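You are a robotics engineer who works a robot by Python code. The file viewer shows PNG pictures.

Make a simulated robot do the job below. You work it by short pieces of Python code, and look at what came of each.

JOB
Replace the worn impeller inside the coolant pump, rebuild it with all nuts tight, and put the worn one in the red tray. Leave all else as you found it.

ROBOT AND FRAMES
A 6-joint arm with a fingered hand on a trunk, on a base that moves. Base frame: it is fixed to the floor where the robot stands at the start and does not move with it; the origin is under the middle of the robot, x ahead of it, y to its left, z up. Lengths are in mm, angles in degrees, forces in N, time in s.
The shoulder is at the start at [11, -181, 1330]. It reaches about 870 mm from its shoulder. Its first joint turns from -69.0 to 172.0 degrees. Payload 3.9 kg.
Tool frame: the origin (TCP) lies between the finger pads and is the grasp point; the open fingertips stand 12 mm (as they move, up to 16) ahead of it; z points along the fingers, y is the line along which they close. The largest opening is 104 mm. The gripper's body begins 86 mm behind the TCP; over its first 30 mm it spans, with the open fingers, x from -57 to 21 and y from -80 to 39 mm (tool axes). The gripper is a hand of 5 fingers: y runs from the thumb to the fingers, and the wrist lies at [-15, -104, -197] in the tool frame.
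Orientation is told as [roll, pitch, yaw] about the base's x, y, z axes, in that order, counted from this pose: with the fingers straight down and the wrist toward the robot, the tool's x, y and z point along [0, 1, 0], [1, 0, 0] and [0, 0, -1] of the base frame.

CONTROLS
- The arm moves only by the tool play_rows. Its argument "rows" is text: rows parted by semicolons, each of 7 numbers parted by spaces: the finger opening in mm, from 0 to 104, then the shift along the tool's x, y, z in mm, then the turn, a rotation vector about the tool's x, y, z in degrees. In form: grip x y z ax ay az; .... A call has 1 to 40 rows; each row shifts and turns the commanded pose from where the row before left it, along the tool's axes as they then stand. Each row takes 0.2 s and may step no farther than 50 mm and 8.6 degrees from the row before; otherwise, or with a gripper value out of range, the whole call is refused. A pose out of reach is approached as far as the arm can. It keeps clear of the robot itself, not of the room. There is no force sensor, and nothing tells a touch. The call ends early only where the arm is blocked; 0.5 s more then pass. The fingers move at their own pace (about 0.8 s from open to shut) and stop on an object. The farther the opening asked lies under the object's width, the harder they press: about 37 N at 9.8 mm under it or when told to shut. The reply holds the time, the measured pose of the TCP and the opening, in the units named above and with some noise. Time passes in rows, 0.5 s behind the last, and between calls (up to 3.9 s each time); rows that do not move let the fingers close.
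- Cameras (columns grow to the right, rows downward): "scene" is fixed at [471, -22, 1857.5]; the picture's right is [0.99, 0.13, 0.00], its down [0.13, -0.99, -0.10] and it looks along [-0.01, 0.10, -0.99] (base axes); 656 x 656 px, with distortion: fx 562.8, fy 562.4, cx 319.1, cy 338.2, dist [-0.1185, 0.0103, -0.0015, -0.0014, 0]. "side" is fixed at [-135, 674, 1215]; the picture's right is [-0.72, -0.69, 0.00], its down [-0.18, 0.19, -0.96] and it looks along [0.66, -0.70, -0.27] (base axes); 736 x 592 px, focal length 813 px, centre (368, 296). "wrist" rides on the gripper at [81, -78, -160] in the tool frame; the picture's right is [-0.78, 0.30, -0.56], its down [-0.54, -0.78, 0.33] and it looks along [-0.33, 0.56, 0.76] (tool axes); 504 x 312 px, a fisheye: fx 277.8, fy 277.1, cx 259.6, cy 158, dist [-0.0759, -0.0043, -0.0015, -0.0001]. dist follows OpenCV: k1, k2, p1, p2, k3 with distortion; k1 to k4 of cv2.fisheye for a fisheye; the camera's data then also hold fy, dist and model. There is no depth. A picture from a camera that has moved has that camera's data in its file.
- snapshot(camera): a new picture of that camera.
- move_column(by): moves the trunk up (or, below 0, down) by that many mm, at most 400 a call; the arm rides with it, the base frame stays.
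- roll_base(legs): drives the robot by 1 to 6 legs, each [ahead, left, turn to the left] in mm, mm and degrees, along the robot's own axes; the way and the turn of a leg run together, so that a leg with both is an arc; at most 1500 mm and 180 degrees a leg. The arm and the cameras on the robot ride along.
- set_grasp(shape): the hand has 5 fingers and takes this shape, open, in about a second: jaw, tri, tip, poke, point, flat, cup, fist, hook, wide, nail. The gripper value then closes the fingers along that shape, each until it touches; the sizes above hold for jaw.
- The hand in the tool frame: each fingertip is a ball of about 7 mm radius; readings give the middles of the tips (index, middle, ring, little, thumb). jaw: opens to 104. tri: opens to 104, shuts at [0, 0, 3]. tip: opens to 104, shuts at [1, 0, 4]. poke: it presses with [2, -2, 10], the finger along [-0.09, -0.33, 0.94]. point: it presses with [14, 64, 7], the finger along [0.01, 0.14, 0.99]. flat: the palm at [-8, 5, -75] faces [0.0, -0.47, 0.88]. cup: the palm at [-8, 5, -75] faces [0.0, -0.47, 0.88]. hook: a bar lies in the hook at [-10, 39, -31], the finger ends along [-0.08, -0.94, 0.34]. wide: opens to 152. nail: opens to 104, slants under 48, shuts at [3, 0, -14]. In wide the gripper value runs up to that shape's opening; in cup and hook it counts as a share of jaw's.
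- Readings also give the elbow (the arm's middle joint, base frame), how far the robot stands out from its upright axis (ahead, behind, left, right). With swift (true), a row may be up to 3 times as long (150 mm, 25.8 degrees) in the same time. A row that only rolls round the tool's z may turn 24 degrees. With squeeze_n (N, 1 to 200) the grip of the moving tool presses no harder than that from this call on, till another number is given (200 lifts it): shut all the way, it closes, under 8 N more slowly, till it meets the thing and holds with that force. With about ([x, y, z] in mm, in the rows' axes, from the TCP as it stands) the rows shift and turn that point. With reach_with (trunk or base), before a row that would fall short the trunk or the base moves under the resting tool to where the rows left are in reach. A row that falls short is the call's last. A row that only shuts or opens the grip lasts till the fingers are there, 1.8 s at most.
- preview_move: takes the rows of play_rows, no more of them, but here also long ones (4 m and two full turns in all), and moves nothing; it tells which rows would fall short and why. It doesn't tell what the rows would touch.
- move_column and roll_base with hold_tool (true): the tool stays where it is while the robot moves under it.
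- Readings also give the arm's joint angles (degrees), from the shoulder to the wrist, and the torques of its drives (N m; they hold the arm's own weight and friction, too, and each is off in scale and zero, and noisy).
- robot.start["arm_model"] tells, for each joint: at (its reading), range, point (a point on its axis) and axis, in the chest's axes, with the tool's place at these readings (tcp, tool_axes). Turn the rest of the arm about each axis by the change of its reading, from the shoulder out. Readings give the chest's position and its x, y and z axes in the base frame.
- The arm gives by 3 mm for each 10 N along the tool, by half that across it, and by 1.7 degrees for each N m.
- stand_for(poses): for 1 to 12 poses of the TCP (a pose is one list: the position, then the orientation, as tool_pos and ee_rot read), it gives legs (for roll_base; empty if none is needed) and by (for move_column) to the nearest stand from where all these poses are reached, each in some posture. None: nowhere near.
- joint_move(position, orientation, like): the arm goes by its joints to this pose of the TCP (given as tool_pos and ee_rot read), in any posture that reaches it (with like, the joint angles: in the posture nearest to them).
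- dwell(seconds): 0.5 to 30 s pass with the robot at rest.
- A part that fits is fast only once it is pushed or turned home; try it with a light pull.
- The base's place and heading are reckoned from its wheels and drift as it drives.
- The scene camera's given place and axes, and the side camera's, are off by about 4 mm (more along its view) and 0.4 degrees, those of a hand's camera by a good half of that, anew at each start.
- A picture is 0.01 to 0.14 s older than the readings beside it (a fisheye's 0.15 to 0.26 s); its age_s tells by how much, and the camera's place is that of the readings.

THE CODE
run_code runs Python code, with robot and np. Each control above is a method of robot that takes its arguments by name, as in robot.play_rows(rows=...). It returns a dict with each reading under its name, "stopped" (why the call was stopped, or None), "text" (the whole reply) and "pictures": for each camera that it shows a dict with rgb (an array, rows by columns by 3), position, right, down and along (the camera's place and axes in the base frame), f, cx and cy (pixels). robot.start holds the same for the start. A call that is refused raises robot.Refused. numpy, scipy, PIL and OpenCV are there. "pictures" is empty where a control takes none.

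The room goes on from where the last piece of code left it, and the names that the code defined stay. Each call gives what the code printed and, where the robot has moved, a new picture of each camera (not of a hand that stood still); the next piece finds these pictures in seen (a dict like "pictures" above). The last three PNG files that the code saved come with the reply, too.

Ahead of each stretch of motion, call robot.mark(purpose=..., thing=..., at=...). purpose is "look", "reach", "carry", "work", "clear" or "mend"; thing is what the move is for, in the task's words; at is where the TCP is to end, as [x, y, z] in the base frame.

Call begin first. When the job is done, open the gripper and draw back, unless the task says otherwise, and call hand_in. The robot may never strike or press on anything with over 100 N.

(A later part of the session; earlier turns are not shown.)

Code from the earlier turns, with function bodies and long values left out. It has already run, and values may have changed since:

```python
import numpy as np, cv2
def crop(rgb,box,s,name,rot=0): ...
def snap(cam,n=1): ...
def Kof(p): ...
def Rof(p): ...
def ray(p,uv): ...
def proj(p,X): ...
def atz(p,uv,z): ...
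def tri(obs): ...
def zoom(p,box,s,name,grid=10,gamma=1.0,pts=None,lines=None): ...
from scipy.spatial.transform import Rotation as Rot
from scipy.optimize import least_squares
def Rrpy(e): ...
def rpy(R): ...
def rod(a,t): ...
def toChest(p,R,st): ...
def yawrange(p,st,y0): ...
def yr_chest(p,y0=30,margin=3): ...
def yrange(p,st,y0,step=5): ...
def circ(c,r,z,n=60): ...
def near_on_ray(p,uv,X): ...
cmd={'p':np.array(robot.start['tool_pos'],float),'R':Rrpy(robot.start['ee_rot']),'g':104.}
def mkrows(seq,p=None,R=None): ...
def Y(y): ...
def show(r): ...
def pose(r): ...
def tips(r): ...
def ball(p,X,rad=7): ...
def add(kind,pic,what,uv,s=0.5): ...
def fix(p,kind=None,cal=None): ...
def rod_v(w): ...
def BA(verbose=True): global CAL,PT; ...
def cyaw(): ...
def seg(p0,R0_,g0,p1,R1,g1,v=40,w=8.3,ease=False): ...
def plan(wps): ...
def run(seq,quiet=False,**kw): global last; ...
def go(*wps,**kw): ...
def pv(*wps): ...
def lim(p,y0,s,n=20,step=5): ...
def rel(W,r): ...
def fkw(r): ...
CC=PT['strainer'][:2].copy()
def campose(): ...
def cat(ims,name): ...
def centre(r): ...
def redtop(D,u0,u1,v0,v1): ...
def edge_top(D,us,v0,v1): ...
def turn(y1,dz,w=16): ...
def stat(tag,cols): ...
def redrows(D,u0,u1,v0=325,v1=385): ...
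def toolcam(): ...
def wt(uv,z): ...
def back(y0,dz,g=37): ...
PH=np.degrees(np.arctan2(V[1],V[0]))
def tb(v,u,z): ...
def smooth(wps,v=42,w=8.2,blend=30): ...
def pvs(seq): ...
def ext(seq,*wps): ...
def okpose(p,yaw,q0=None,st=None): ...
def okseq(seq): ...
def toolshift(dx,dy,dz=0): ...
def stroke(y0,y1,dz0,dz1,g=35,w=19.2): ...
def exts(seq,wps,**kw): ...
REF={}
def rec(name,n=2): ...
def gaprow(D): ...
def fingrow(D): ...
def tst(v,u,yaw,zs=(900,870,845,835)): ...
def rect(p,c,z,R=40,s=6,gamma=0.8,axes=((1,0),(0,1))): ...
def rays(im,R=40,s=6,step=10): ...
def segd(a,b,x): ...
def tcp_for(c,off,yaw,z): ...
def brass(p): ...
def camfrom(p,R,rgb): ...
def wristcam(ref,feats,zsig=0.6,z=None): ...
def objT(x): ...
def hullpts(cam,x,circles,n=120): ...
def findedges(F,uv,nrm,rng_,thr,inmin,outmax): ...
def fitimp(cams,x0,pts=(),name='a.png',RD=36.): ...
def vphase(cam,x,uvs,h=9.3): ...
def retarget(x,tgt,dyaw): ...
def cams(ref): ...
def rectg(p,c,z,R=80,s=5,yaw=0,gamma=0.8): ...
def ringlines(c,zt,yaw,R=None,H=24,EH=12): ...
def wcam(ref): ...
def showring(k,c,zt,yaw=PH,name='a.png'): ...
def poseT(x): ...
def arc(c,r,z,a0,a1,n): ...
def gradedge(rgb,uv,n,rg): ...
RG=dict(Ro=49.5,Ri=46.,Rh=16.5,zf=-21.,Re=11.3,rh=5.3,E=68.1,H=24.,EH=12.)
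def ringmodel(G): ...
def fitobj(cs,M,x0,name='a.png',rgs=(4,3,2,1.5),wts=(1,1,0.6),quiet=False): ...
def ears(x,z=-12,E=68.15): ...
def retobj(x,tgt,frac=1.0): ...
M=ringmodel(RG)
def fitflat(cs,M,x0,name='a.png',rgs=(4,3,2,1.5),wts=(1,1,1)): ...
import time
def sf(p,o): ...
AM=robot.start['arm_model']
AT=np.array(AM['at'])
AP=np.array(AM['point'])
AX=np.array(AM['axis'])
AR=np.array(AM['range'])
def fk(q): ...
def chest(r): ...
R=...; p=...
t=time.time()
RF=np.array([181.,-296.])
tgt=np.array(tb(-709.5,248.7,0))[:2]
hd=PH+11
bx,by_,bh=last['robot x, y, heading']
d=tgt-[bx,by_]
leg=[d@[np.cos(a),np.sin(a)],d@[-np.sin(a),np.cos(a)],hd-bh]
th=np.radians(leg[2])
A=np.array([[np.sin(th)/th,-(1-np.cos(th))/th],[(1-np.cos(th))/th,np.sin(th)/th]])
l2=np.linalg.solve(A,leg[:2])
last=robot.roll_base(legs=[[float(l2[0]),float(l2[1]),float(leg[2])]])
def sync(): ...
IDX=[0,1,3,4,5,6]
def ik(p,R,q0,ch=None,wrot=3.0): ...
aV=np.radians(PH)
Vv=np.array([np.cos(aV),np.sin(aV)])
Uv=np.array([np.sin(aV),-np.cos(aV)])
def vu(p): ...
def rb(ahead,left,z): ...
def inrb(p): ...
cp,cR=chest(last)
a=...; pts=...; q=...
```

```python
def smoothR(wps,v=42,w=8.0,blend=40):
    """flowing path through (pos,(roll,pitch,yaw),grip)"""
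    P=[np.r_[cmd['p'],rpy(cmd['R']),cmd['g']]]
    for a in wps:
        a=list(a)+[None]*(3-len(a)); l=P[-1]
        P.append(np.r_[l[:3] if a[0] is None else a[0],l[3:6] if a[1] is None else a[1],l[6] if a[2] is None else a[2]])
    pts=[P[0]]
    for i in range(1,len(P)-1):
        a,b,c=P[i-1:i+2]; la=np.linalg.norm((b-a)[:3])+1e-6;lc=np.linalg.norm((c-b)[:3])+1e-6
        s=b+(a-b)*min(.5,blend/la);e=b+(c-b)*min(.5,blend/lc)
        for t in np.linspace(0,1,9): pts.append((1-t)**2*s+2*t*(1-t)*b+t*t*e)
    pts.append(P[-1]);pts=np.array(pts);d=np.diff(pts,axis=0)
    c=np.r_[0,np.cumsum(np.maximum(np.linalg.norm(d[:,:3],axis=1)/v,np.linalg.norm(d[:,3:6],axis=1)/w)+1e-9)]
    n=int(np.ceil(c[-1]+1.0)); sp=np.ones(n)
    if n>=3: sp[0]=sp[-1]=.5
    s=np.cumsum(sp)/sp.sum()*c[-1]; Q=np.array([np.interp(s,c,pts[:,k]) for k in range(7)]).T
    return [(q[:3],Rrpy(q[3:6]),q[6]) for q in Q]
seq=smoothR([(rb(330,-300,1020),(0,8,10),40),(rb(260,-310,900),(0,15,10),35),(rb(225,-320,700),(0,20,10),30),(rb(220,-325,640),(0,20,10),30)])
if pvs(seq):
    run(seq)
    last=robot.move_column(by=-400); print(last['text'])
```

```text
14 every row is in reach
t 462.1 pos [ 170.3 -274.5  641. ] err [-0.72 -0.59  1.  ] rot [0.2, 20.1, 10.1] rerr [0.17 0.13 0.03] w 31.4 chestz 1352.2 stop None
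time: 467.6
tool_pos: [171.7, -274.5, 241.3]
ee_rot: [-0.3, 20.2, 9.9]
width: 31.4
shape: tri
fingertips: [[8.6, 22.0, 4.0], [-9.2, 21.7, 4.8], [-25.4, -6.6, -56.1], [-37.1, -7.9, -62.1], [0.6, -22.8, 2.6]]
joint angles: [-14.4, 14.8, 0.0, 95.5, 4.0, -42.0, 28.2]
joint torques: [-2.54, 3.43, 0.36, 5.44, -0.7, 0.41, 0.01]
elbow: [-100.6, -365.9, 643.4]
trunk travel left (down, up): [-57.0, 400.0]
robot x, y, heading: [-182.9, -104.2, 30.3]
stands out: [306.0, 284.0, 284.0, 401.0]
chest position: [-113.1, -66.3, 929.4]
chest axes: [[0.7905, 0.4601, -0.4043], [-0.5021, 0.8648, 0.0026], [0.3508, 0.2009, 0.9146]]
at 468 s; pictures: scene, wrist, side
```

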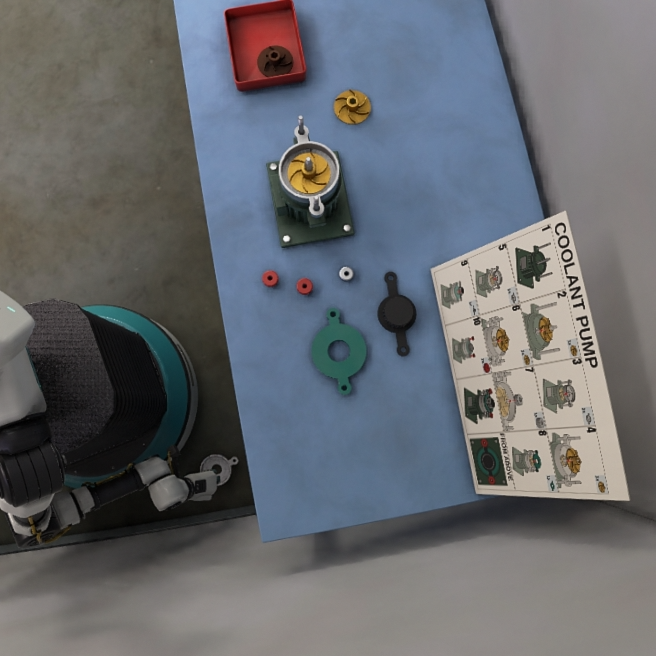

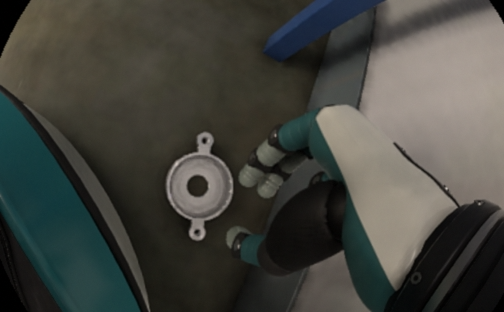

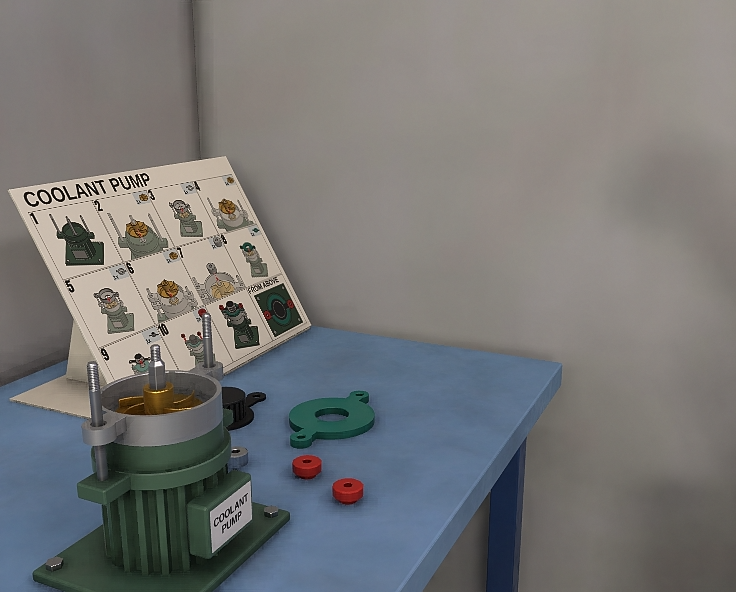

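```python
last=robot.move_column(by=-57); print(last['text'])
sync(); rec('fl_1',3)
w=wcam(REF['fl_1']); zoom(w,(140,110,290,270),6,'a.png',gamma=0.8)
cp,cR=chest(last); p,R,pts=fk(last['joint angles']); print('shoulder',inrb(cp+cR@pts[1]),'fk',cp+cR@p)
```

```text
time: 468.9
tool_pos: [170.9, -274.1, 185.2]
ee_rot: [-0.3, 19.8, 9.9]
width: 31.4
shape: tri
fingertips: [[8.6, 22.0, 4.0], [-9.2, 21.7, 4.8], [-25.4, -6.6, -56.1], [-37.1, -7.9, -62.1], [0.6, -22.8, 2.6]]
joint angles: [-13.5, 16.3, 0.0, 100.7, 2.9, -40.7, 31.1]
joint torques: [-3.65, 3.3, 0.22, 5.33, -0.65, 0.44, 0.03]
elbow: [-96.8, -373.0, 589.4]
trunk travel left (down, up): [0.0, 457.0]
robot x, y, heading: [-182.8, -104.2, 30.3]
stands out: [354.0, 284.0, 284.0, 401.0]
chest position: [-87.1, -50.7, 859.0]
chest axes: [[0.7408, 0.4316, -0.5148], [-0.5021, 0.8648, 0.0025], [0.4463, 0.2566, 0.8573]]
shoulder [ 144.3 -179.5  839.3] fk [ 171.97 -271.33  186.45]
at 469 s; pictures: scene, wrist, side, a.png
```

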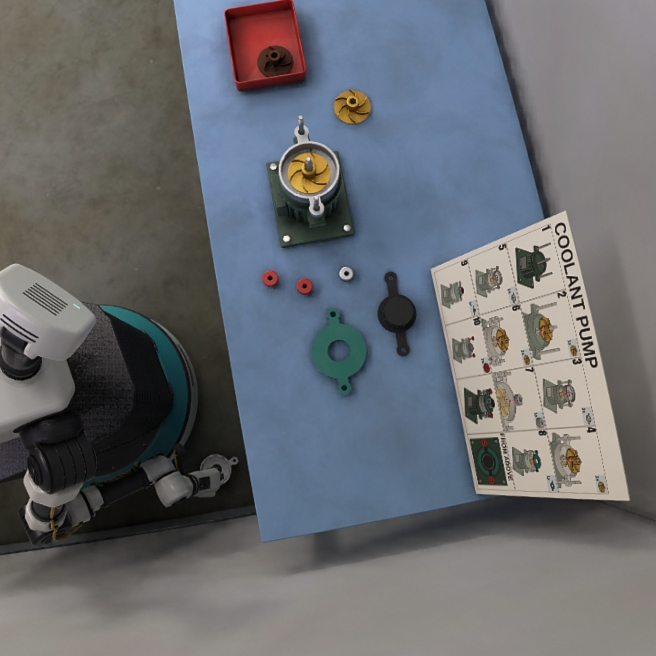

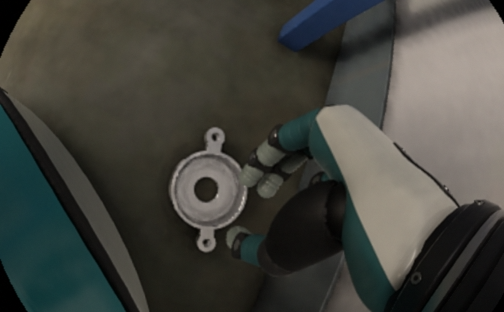

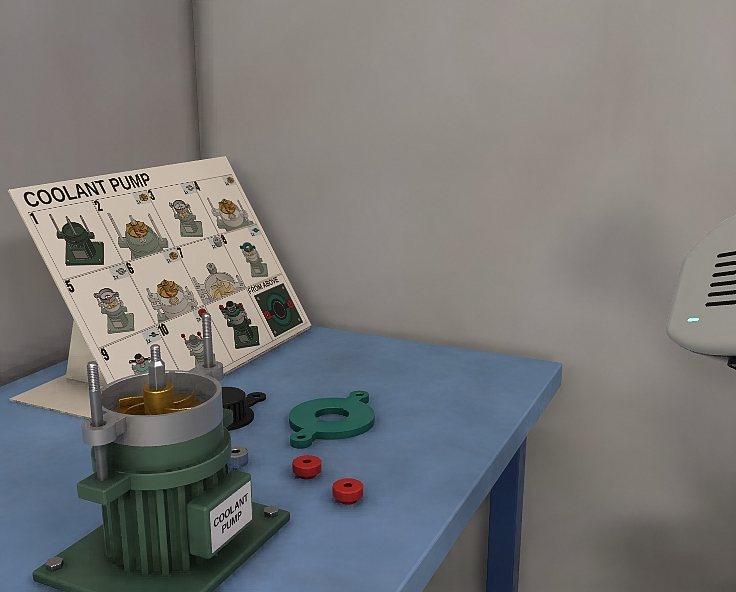

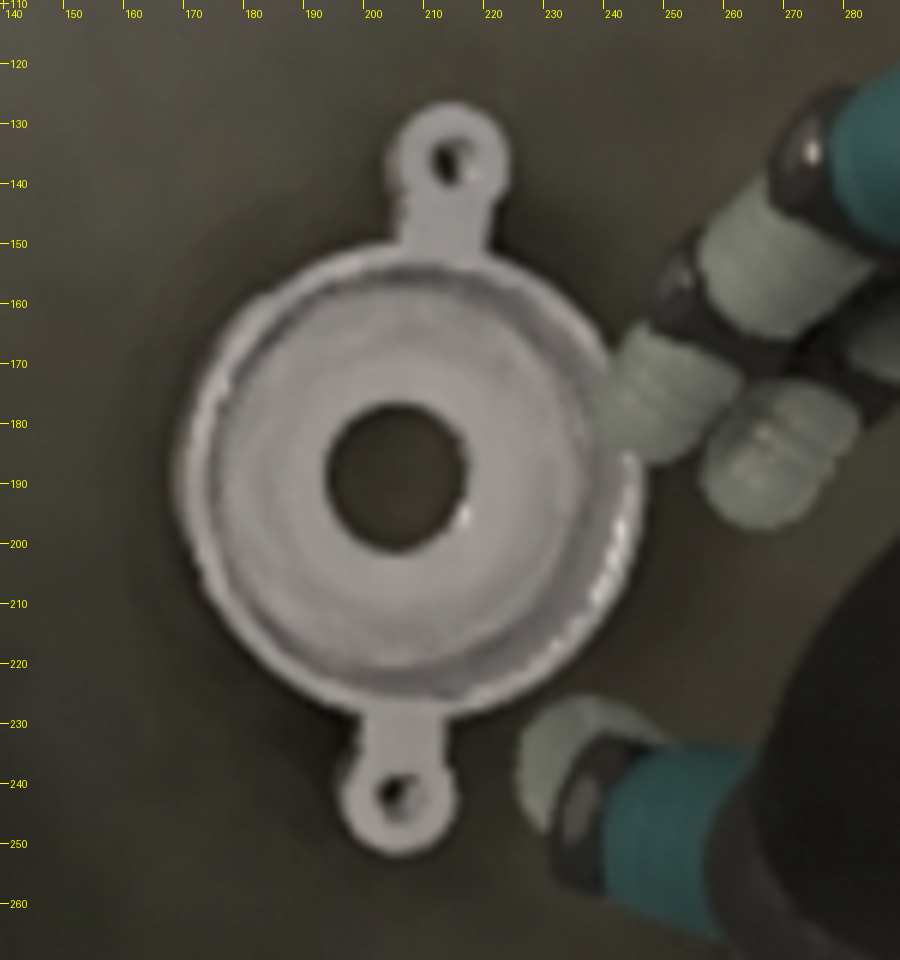

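```python
w=wcam(REF['fl_1'])
e1=atz(w,(214.4,136.2),24); e2=atz(w,(205.7,242.3),24); c=atz(w,(205.4,188.8),3); print(e1,e2,(e1+e2)/2,c,np.linalg.norm(e1-e2),np.degrees(np.arctan2(*(e1-e2)[1::-1])))
RF=((e1+e2)/2)[:2]
q0=np.array(last['joint angles']); cp,cR=chest(last)
def Rt(pitch,yaw,roll=0): return Rrpy([roll,pitch,yaw])
for yaw in (-10,-25,-40,-55):
  for pitch in (5,12,20):
    a=np.radians(yaw); P_=np.r_[RF+47.7*np.array([np.cos(a),np.sin(a)]),16]
    q,e,er=ik(P_,Rt(pitch,yaw),[10,10,0,30,10,10,30]); _,_,pts=fk(q); wr=inrb(cp+cR@pts[5])
    print(yaw,pitch,np.round(q),round(e,1),round(er,1),'wrist',wr,round(np.hypot(*wr[:2])),'d',round(np.linalg.norm(pts[5]-pts[1]),1))
```

```text
[ 237.09 -244.33   24.  ] [ 126.33 -324.41   24.  ] [ 181.71 -284.37   24.  ] [ 182.01 -284.56    3.  ] 136.6736669292612 35.86486456534022
-10 5 [37.  9.  0.  2. 35. 21.  5.] 2.3 0.3 wrist [ 183.4 -326.2  219. ] 374 d 638.6
-10 12 [38. 10.  0.  2. 28. 12. 12.] 5.2 0.5 wrist [ 202.9 -345.   225.4] 400 d 638.5
-10 20 [26. 11.  0. 25. -0. -8. 43.] 0.0 0.0 wrist [ 227.2 -361.8  237.1] 427 d 634.6
-25 5 [39. 10.  0.  2. 61. 19. -7.] 4.4 0.5 wrist [ 188.  -316.3  216.7] 368 d 638.9
-25 12 [ 41.  12.   0.   2.  67.   8. -13.] 7.2 0.5 wrist [ 202.9 -339.6  223.5] 396 d 639.0
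-25 20 [ 27.  12.   0.  17. -32.  -4.  89.] 0.0 0.0 wrist [ 221.3 -362.   237.1] 424 d 633.9
-40 5 [ 40.  11.   0.   2.  88.  19. -21.] 5.7 0.5 wrist [ 196.  -307.4  215.3] 365 d 639.1
-40 12 [ 41.  16.   0.   2. 111.   8. -43.] 8.6 0.2 wrist [ 205.5 -334.1  222.3] 392 d 639.0
-40 20 [ 25.  12.   0.  20. -27. -10.  98.] 0.0 0.0 wrist [ 215.5 -360.5  237.1] 420 d 632.8
-55 5 [ 41.  13.   0.   2. 112.  21. -31.] 5.9 0.5 wrist [ 206.5 -300.9  215. ] 365 d 639.0
-55 12 [ 23.  11.   0.  19. -58. -17. 144.] 0.0 0.0 wrist [ 207.8 -327.3  230.7] 388 d 629.5
-55 20 [ 24.  11.   0.  23. -21. -16. 107.] 0.0 0.0 wrist [ 210.3 -357.7  237.1] 415 d 631.5
at 469 s; pictures: none, as the robot has not moved
```

```python
for yaw in (-5,-15,-30):
  for pitch in (6,10,14,18):
    a=np.radians(yaw); P_=np.r_[RF+47.7*np.array([np.cos(a),np.sin(a)]),17]; sols=[]
    for qq in ([22,10,0,35,0,-5,35],[22,10,0,35,-60,-15,100],[22,10,0,35,60,-15,-20],[25,10,0,25,20,10,20]):
        q,e,er=ik(P_,Rt(pitch,yaw),qq)
        if e<0.5 and not any(np.abs(q-s).max()<3 for s in sols): sols.append(q)
    print(yaw,pitch,[np.round(s).astype(int).tolist() for s in sols])
for yaw,pitch in ((-10,10),(-10,14),(-10,18),(-10,22)):
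    a=np.radians(yaw); P_=np.r_[RF+47.7*np.array([np.cos(a),np.sin(a)]),17]
    seq=smoothR([(P_+[0,0,60],(0,pitch,yaw),24),(P_,(0,pitch,yaw),24)],v=25); print(yaw,pitch,robot.preview_move(rows=';'.join(mkrows(seq)))['text'].split('\n')[0][:500])
```

```text
-5 6 []
-5 10 []
-5 14 []
-5 18 [[25, 11, 0, 25, -8, -4, 46]]
-15 6 []
-15 10 []
-15 14 []
-15 18 []
-30 6 []
-30 10 []
-30 14 []
-30 18 []
-10 10 would fall short: row 7, 8, 9 (row 7: the arm can't take that pose from this posture; short by 7.0 mm and 0.0 degrees; no clear posture reaches the last pose from here; with reach_with the robot looks for a place from which the rows are in reach)
-10 14 would fall short: row 8, 9 (row 8: the arm can't take that pose from this posture; short by 10.0 mm and 0.0 degrees; no clear posture reaches the last pose from here; with reach_with the robot looks for a place from which the rows are in reach)
-10 18 every row is in reach
-10 22 every row is in reach
at 469 s; pictures: scene, wrist, side
```

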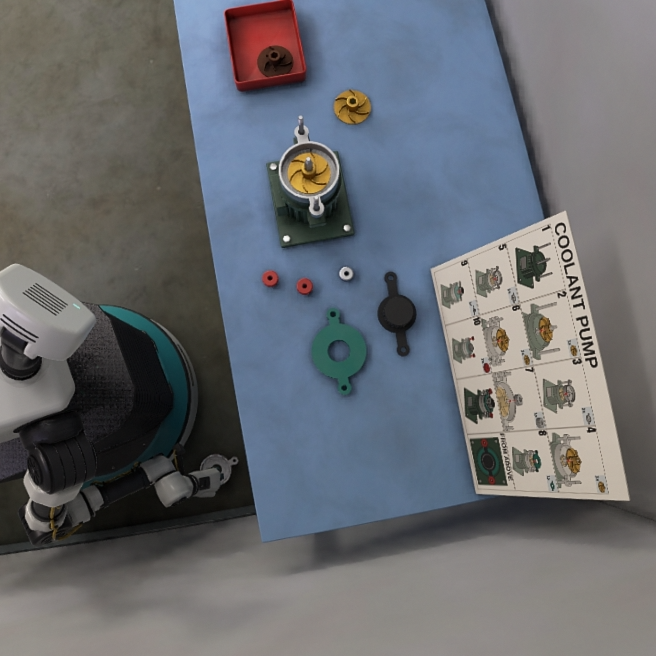

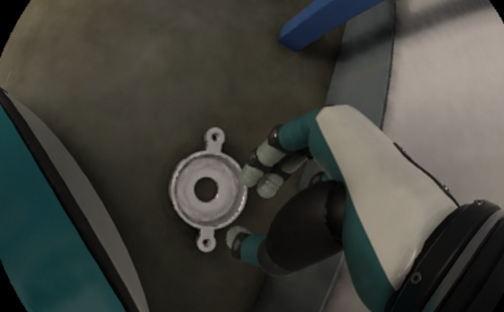

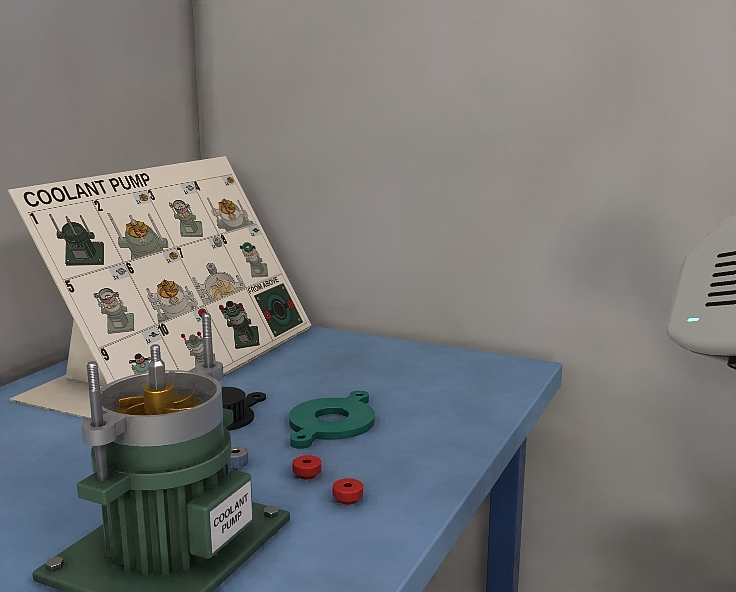

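```python
YF,PF=-12,20.5
dirF=np.array([np.cos(np.radians(YF)),np.sin(np.radians(YF))])
G=np.r_[RF+49.0*dirF,18]
seq=smoothR([(G+[0,0,90],(0,PF,YF),22),(G+[0,0,36],(0,PF,YF),19)],v=30); seq=ext(seq,(None,))
print(robot.preview_move(rows=';'.join(mkrows(ext(seq,(G,None,None,8)))))['text'].split('\n')[0][:300])
robot.mark(purpose='mend',thing='upper ring (ring 2), pick it off the floor',at=[float(v) for v in G])
if pvs(seq):
    run(seq); print(last['joint angles'],last['fingertips']); rec('fl_2',3)
    w=wcam(REF['fl_2']); zoom(w,(110,110,330,312),4.5,'a.png',gamma=0.8,lines=[proj(w,l) for l in ringlines(RF,24,35.9-90)])
```

```text
every row is in reach
8 every row is in reach
t 471.4 pos [ 228.3 -295.1   52.8] err [-1.34 -0.54 -1.2 ] rot [0.4, 21.0, -11.6] rerr [0.47 0.41 0.26] w 16.4 chestz 858.8 stop None
[13.3, 13.3, 0.0, 53.0, 2.6, -23.5, 45.0] [[7.8, 17.0, 4.8], [-9.5, 16.6, 3.5], [-25.4, -6.6, -56.1], [-36.5, -8.1, -61.8], [0.5, -16.9, 2.1]]
at 471 s; pictures: scene, wrist, side, a.png
```

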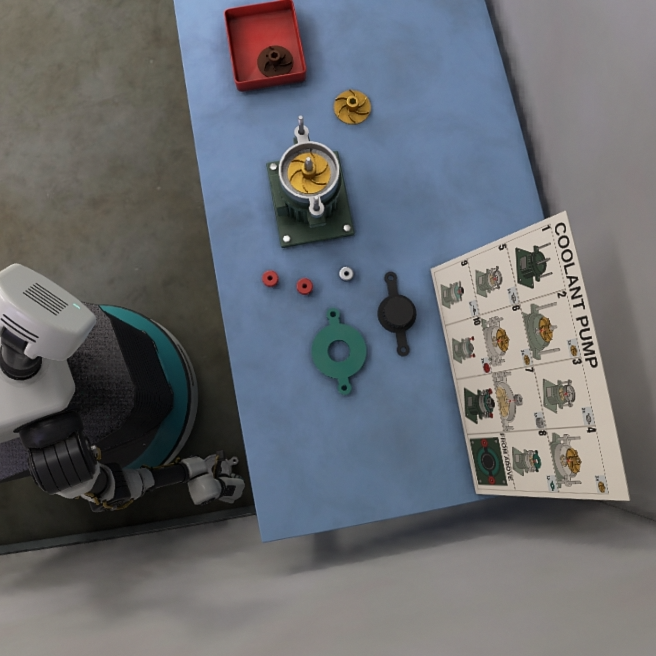

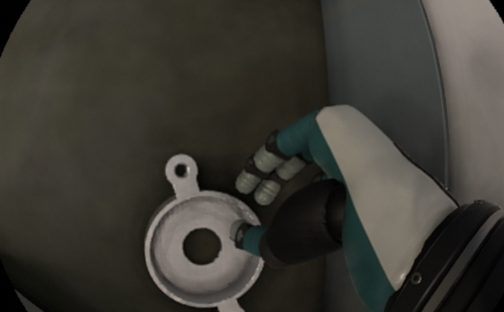

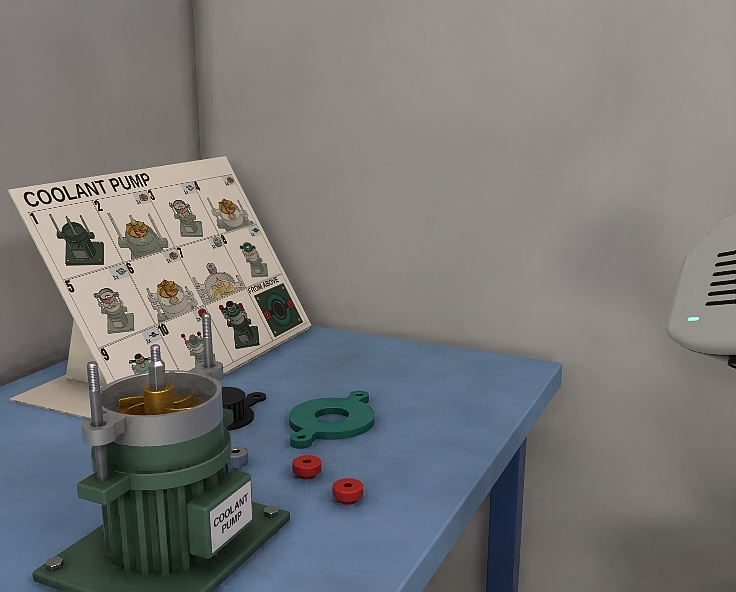

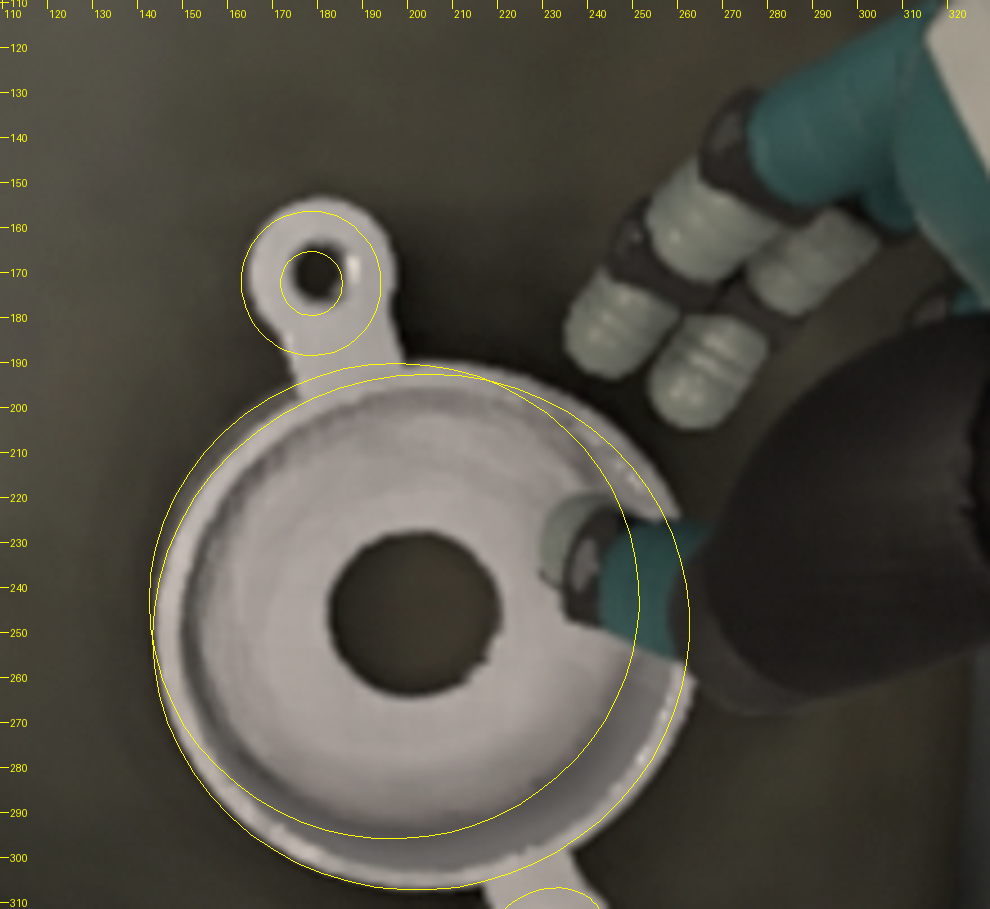

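```python
def pack(m): return (np.vstack([a[0] for a in m]),np.vstack([a[1] for a in m]))
G_=RG; E=G_['E']
Mf=pack([arc((0,E),G_['Re'],0,-30,120,12),arc((0,0),G_['Ro'],0,35,72,8),arc((0,0),G_['Ro'],0,185,255,12),arc((0,0),G_['Ro'],0,-70,-20,8),arc((0,0),G_['Rh'],G_['zf'],0,340,20),arc((0,0),G_['Ro'],-24,115,160,8)])
xf=fitobj([w],[Mf],[RF[0]+1.5,RF[1],24,0,0,35.9-90-PH],'a.png',wts=(1,))
xg=fitflat([w],[Mf],[RF[0]+1.5,RF[1],24,0,0,35.9-90-PH],None)
# same measure on the table, where the true height is known
xt=fitobj([wcam(REF['r2b_hover'])],[M[2]],[603.8,-17.9,843.5,0,0,-21.3],None,wts=(1,))
```

```text
fit [ 184.5  -284.21   30.8     0.7     0.61  -73.08] n [65] rms 0.73 sd [0.16 0.27 0.54 0.83 0.77 0.39]
flat [ 184.07 -285.8    24.      0.      0.    -73.88] yaw -55.31 n [42] rms 1.68
fit [602.81 -18.04 845.41   1.97  -0.34 -20.5 ] n [58] rms 0.85 sd [0.27 0.14 0.8  0.71 0.86 0.47]
at 471 s; pictures: a.png
```

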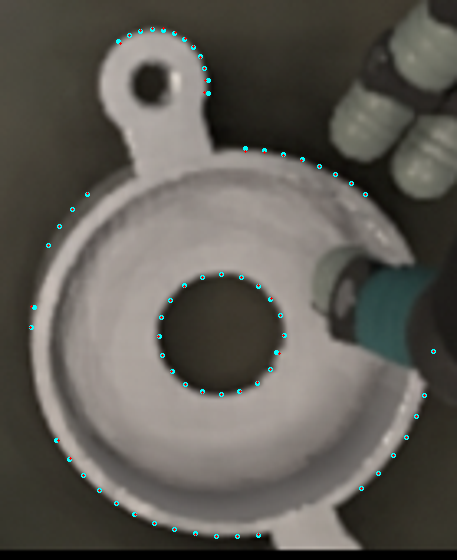

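```python
RF=np.array([184.3,-284.8]); G=np.r_[RF+49.2*dirF,19]
seq=plan([(G+[0,0,18],None,None,9),(G,None,None,4.5),(None,)])
if pvs(seq):
    run(seq); print(last['joint angles'],last['fingertips'],last['joint torques']); print(tips(last)[[0,1,4]]); rec('fl_3',3)
    w=wcam(REF['fl_3']); xf=fitobj([w],[Mf],[*RF,28,0,0,-73.3],'b.png',wts=(1,))
    zoom(w,(130,110,330,312),4.5,'a.png',gamma=0.8)
```

```text
7 every row is in reach
t 472.9 pos [ 232.5 -294.7   17.4] err [ 0.08  0.33 -1.6 ] rot [0.5, 21.0, -11.6] rerr [0.56 0.39 0.22] w 16.4 chestz 858.9 stop None
[25.5, 11.8, 0.0, 28.6, 4.2, -11.0, 40.3] [[7.7, 15.7, 3.4], [-9.5, 16.6, 3.5], [-25.4, -6.6, -56.1], [-36.5, -8.1, -61.8], [0.5, -16.9, 2.1]] [0.38, 4.97, 0.6, 1.53, -0.22, 0.18, 0.03]
[[ 247.24 -289.84    8.66]
 [ 244.52 -306.83    8.11]
 [ 216.41 -290.87   21.5 ]]
fit [ 184.93 -283.54   27.84    0.84    0.94  -72.84] n [58] rms 0.89 sd [0.14 0.22 0.58 0.77 0.7  0.37]
at 473 s; pictures: scene, wrist, side, b.png, a.png
```

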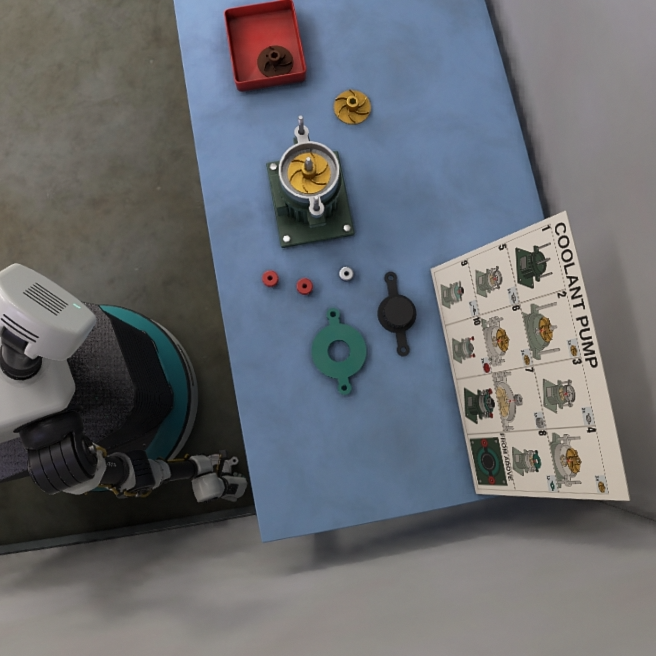

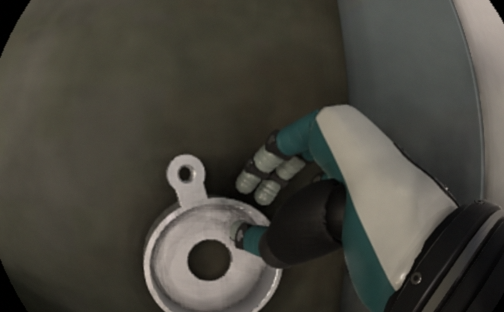

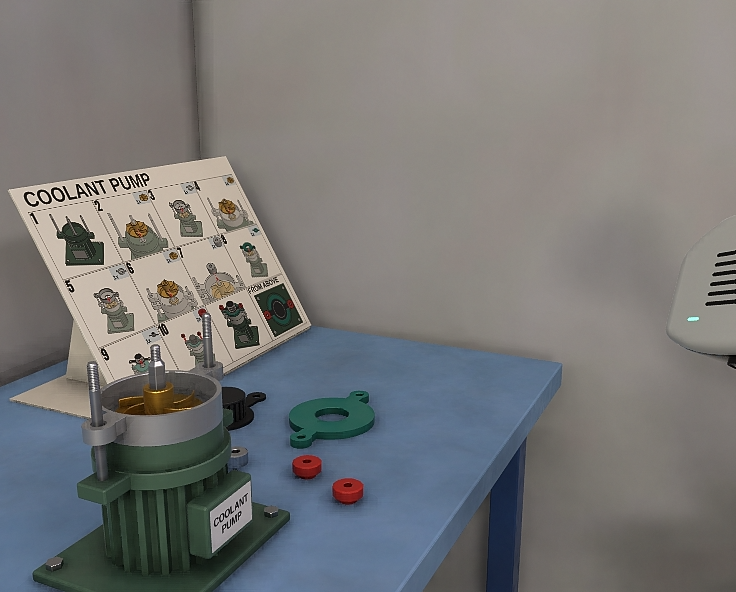

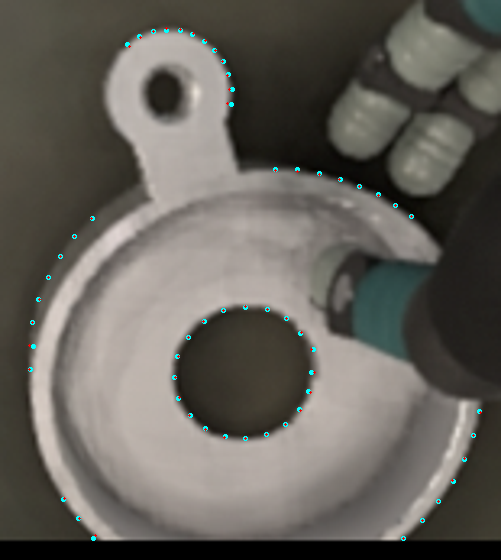

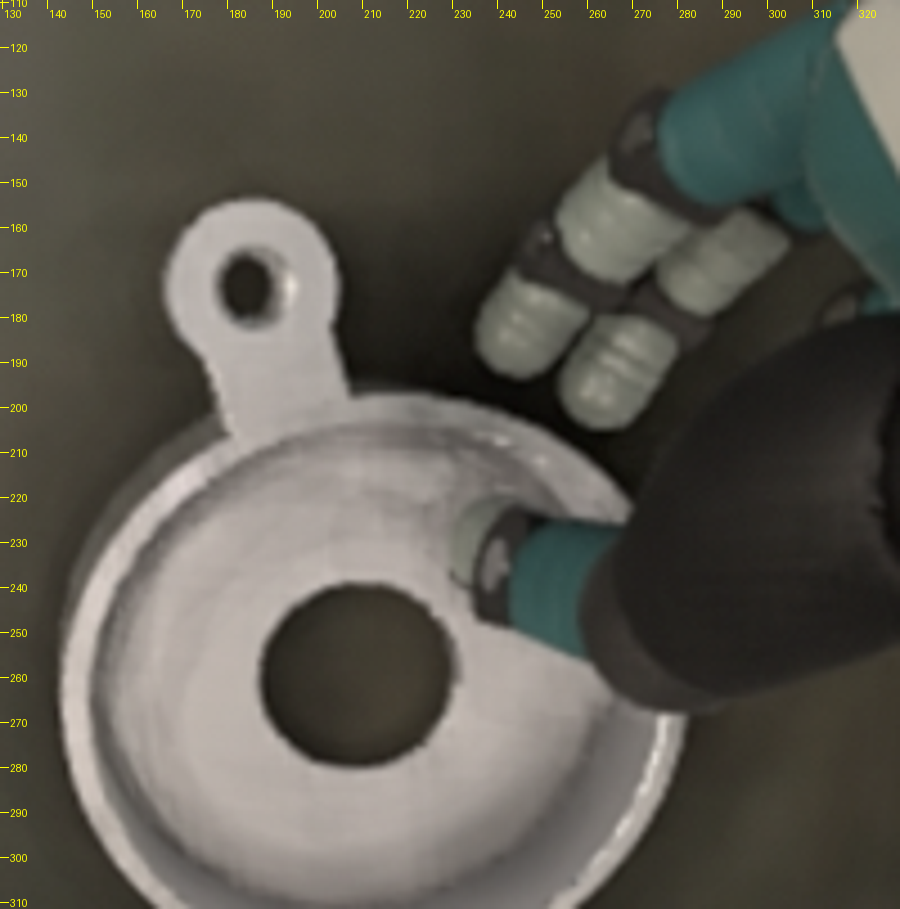

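```python
go((G+[0.3,0.5,-1.5],None,10),(None,None,0),(None,),squeeze_n=30)
print(last['fingertips']); rec('fl_4',3)
G2=cmd['p'].copy()
go((G2+[0,0,8],None,None,4),(G2+[0,0,32],None,None,8),(None,),(None,))
print(last['fingertips']); rec('fl_5',3)
cat([zoom(REF[k]['W'],(120,110,330,312),3.8,None,gamma=0.8) for k in('fl_4','fl_5')],'a.png')
```

```text
t 475.0 pos [ 230.9 -294.8   15.8] err [-1.82 -0.27 -1.7 ] rot [0.2, 20.9, -11.9] rerr [0.27 0.35 0.03] w 5.8 chestz 858.8 stop None
[[8.0, 9.3, 2.5], [-8.9, 5.3, 0.8], [-25.0, -5.4, -64.9], [-36.9, -5.7, -69.6], [2.7, -3.1, -0.2]]
t 476.6 pos [ 230.8 -294.2   47.5] err [-1.92  0.33 -2.  ] rot [0.2, 21.0, -12.0] rerr [ 0.29  0.45 -0.07] w 5.8 chestz 858.8 stop None
[[5.7, 9.0, 3.1], [-10.6, 6.2, 1.9], [-24.8, -4.3, -65.7], [-36.9, -5.7, -69.6], [0.8, -1.7, -0.6]]
at 477 s; pictures: scene, wrist, side, a.png
```

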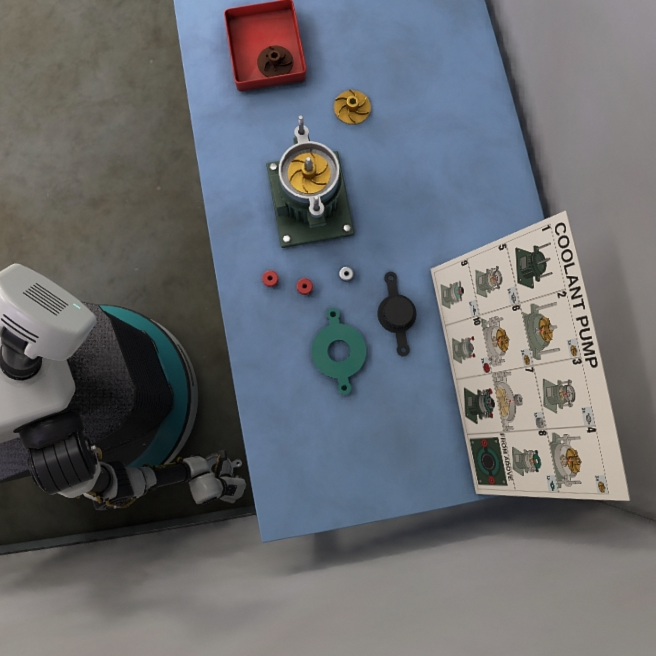

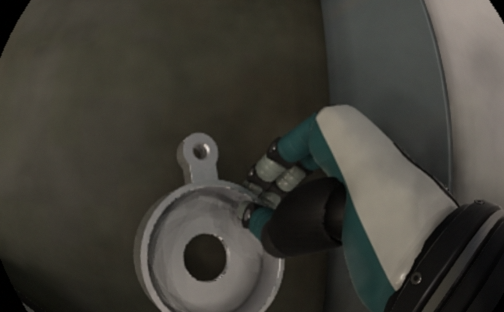

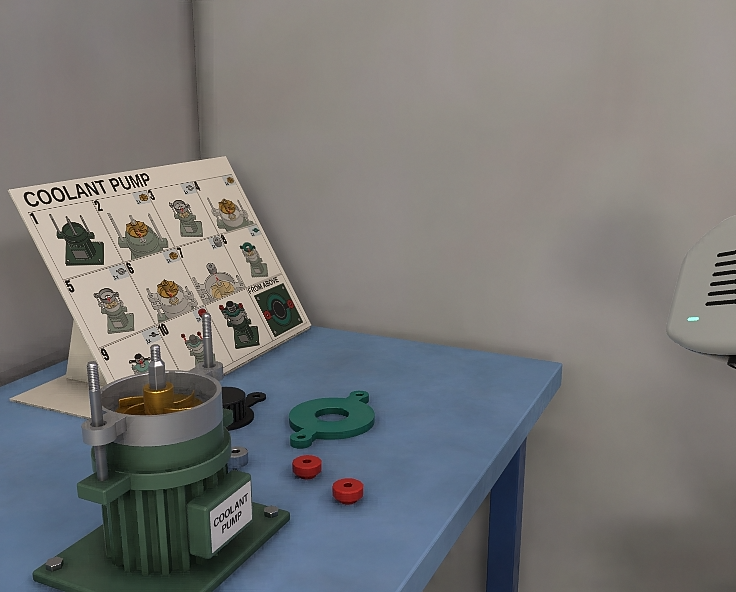

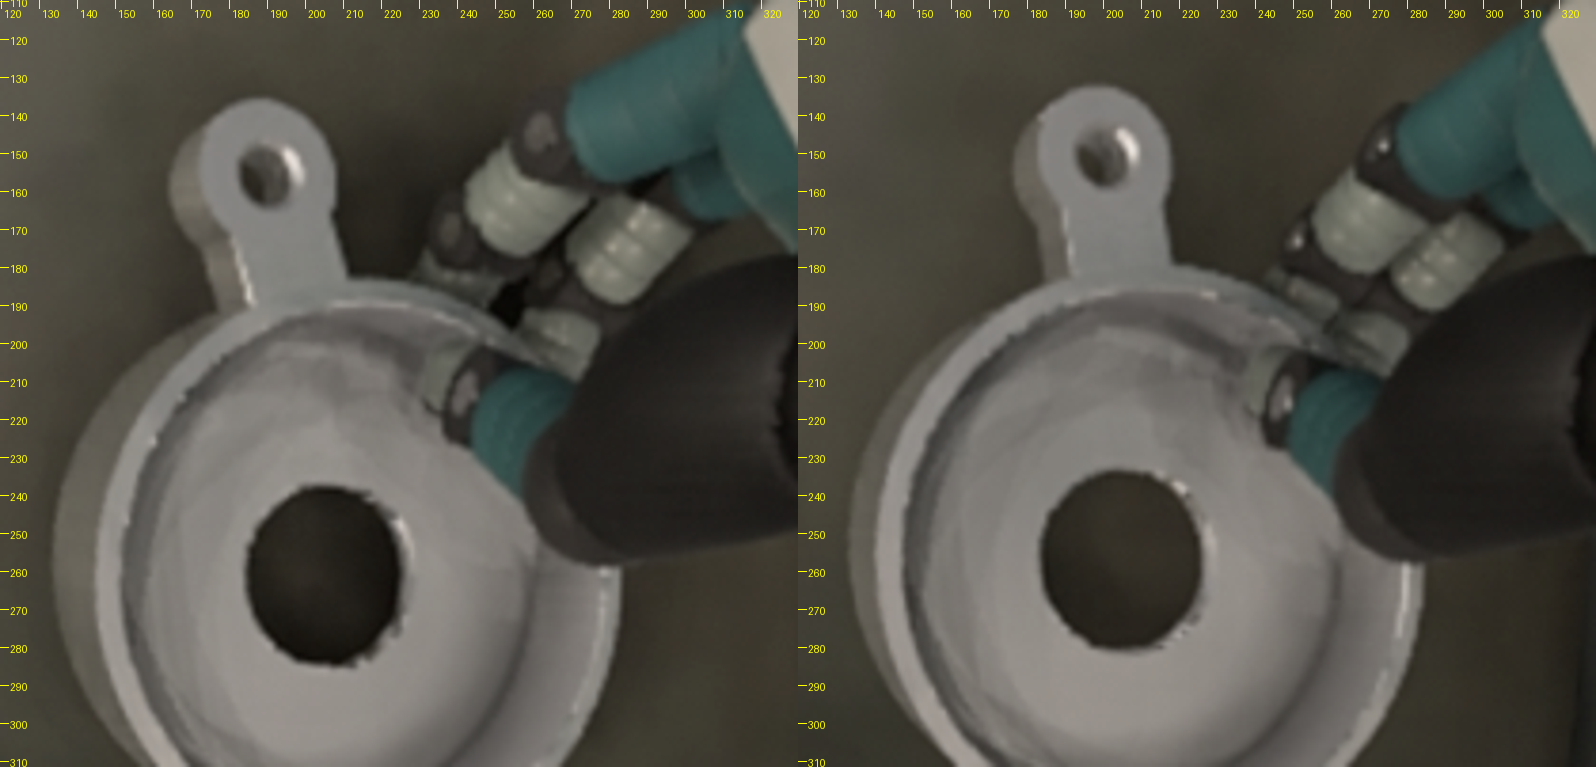

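```python
def inhand(x,c=None):
    c=cmd if c is None else c; c0,R=poseT(x); return c['R'].T@(c0-c['p']),c['R'].T@R
def fromhand(h,c=None):
    c=cmd if c is None else c; c0=c['p']+c['R']@h[0]; R=c['R']@h[1]
    def res(y): return Rot.from_matrix(poseT(np.r_[c0,y])[1]@R.T).as_rotvec()
    yw=np.degrees(np.arctan2(R[1,0],R[0,0]))-PH
    return np.r_[c0,least_squares(res,[0,0,yw]).x]
def ptsfit(cam,x0,pts,circs=()):
    def res(y):
        c0,R=poseT(y); o=[proj(cam,c0+R@np.array(l,float))-uv for l,uv in pts]
        for (cx_,r_,z_),uvs in circs:
            L=proj(cam,c0+arc(cx_,r_,z_,0,360,721)[0]@R.T); o.append([np.linalg.norm(L-u,axis=1).min() for u in np.array(uvs,float)])
        return np.concatenate(o)
    s=least_squares(res,x0,diff_step=1e-3,x_scale=1.0); print('pts rms',np.sqrt((s.fun**2).mean()).round(2)); return s.x
def grip_report(h):
    # where the fingertips lie in the ring's own axes
    F=np.array(last['fingertips'])[[0,1,4]]; L=(F-h[0])@h[1]
    print('ring in tool',np.round(h[0],1),'axis',np.round(h[1][:,2],3),'tips r',np.round(np.hypot(L[:,0],L[:,1]),1),'depth',np.round(L[:,2],1),'az',np.round(np.degrees(np.arctan2(L[:,1],L[:,0])),0))
w=wcam(REF['fl_5'])
x0=[RF[0]+5,RF[1],70,-15,12,-73]
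x=ptsfit(w,x0,[((0,68.1,0),(200.7,151)),((0,0,-21),(205,256.5))],[(((0,0),49.7,0),[(140.5,255),(147,220),(165,196),(235,183),(284,275),(278,300),(150,300)]),(((0,0),49.7,-24),[(133,255),(138,222),(141,295)])])
print(x)
Mh=pack([arc((0,E),G_['Re'],0,-40,90,12),arc((0,0),G_['Ro'],0,55,75,5),arc((0,0),G_['Ro'],0,-60,-25,8),arc((0,0),G_['Rh'],G_['zf'],20,230,16),arc((0,0),G_['Ro'],-24,120,190,12),arc((0,0),G_['Ri'],0,115,190,10)])
x=fitobj([w],[Mh],x,'a.png',wts=(1,)); H5=inhand(x); grip_report(H5)
```

```text
pts rms 1.43
[ 196.94 -275.75   77.49  -13.58   14.65  -84.01]
fit [ 196.55 -276.78   74.16  -11.39   13.96  -83.82] n [62] rms 0.63 sd [0.19 0.08 0.28 0.55 0.34 0.3 ]
ring in tool [  9.8 -45.2  -9.4] axis [-0.07 -0.05 -1.  ] tips r [53.8 55.1 44.1] depth [-15.  -12.4 -10.4] az [47. 30. 40.]
at 477 s; pictures: a.png
```

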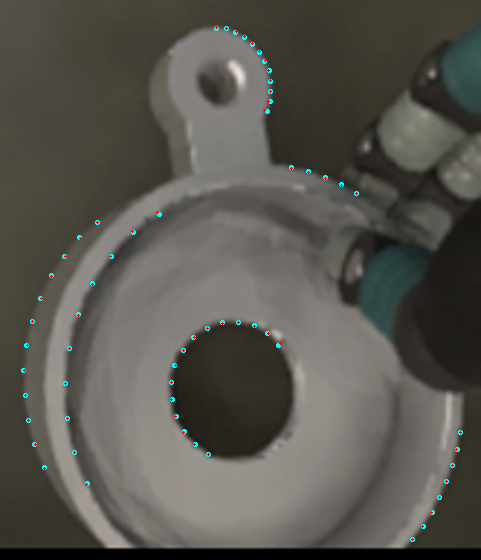

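```python
robot.mark(purpose='mend',thing='upper ring (ring 2), bring it back up to the pump',at=[232,-294,200])
seq=smoothR([(cmd['p']+[0,0,50],(0,PF,YF),0),(np.r_[cmd['p'][:2],200],(0,8,YF),0)],v=24); seq=ext(seq,(None,))
def recheck(k,H):
    rec(k,3); w=wcam(REF[k]); x=fitobj([w],[Mh],fromhand(H),'a.png',wts=(1,),rgs=(6,4,3,2,1.5)); h=inhand(x); grip_report(h); print(last['fingertips']); return h
if pvs(seq):
    run(seq); H6=recheck('fl_6',H5)
```

```text
9 every row is in reach
t 479.7 pos [ 232.8 -295.5  198.8] err [ 0.08 -0.97 -1.2 ] rot [0.2, 8.1, -12.2] rerr [ 0.21  0.06 -0.23] w 1.6 chestz 858.9 stop None
Traceback (most recent call last):
  File "code136", line 6, in <module>
    run(seq); H6=recheck('fl_6',H5)
                 ~~~~~~~^^^^^^^^^^^
  File "code136", line 4, in recheck
    rec(k,3); w=wcam(REF[k]); x=fitobj([w],[Mh],fromhand(H),'a.png',wts=(1,),rgs=(6,4,3,2,1.5)); h=inhand(x); grip_report(h); print(last['fingertips']); return h
                                ~~~~~~^^^^^^^^^^^^^^^^^^^^^^^^^^^^^^^^^^^^^^^^^^^^^^^^^^^^^^^^^
  File "code106", line 35, in fitobj
    s=least_squares(res,x,loss='soft_l1'); x=s.x
  File "code106", line 34, in res
    c0,R=poseT(y); return np.concatenate([w*((proj(c,c0+L@R.T).reshape(-1,2)-e)*n).sum(1)/0.5 for c,L,e,n,w in data if len(L)])
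                          ~~~~~~~~~~~~~~^^^^^^^^^^^^^^^^^^^^^^^^^^^^^^^^^^^^^^^^^^^^^^^^^^^^^^^^^^^^^^^^^^^^^^^^^^^^^^^^^^^^^^^
ValueError: need at least one array to concatenate
at 480 s; pictures: scene, wrist, side
```

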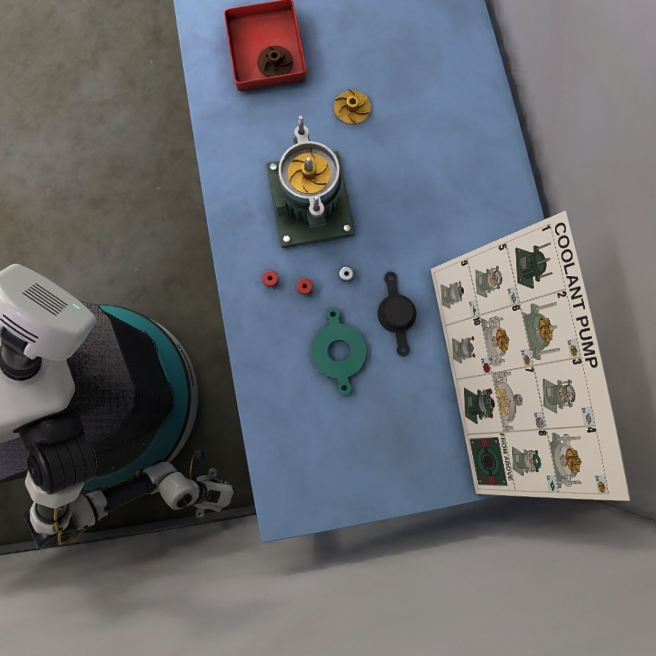

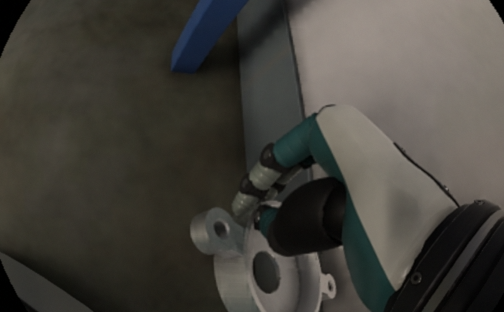

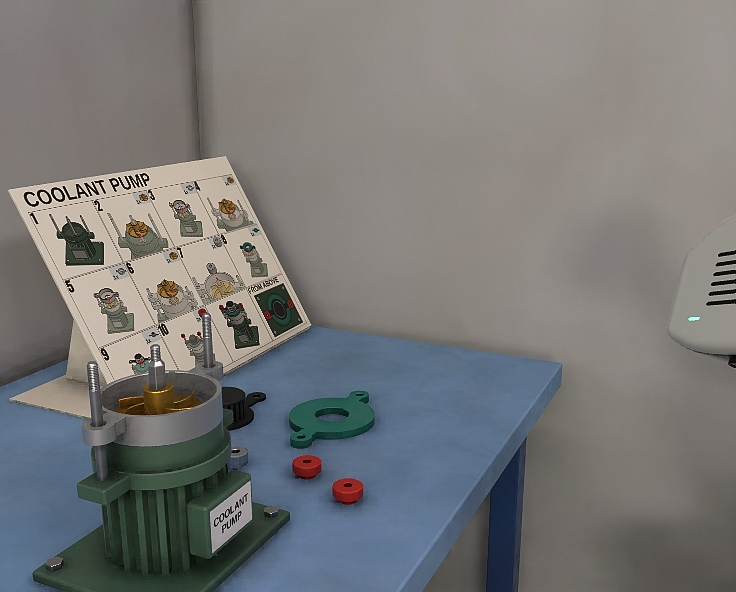

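```python
print(last['text'])
w=wcam(REF['fl_6']); zoom(w,(170,140,350,312),6,'a.png',gamma=0.7)
S=fix(REF['fl_6']['S']); zoom(S,(160,440,260,530),10,'b.png',gamma=0.6)
```

```text
time: 479.7
tool_pos: [232.8, -295.5, 198.8]
ee_rot: [0.2, 8.1, -12.2]
width: 1.6
shape: tri
fingertips: [[5.9, -1.4, -0.7], [-8.1, 10.2, 5.0], [-24.8, -4.3, -65.7], [-36.9, -5.7, -69.6], [-8.7, -0.6, -1.1]]
joint angles: [-12.1, 18.2, 0.0, 95.9, -18.1, -36.3, 70.2]
joint torques: [-3.51, 4.48, 0.11, 5.91, -0.96, 0.19, 0.03]
elbow: [-85.9, -374.9, 588.7]
joints allow a turn about the tool's z of: [130.0, -200.0]
trunk travel left (down, up): [0.0, 457.0]
robot x, y, heading: [-182.9, -104.2, 30.3]
stands out: [355.0, 284.0, 284.0, 444.0]
chest position: [-87.1, -50.8, 858.9]
chest axes: [[0.7405, 0.4316, -0.5152], [-0.5021, 0.8648, 0.0029], [0.4468, 0.2565, 0.8571]]
at 480 s; pictures: a.png, b.png
```

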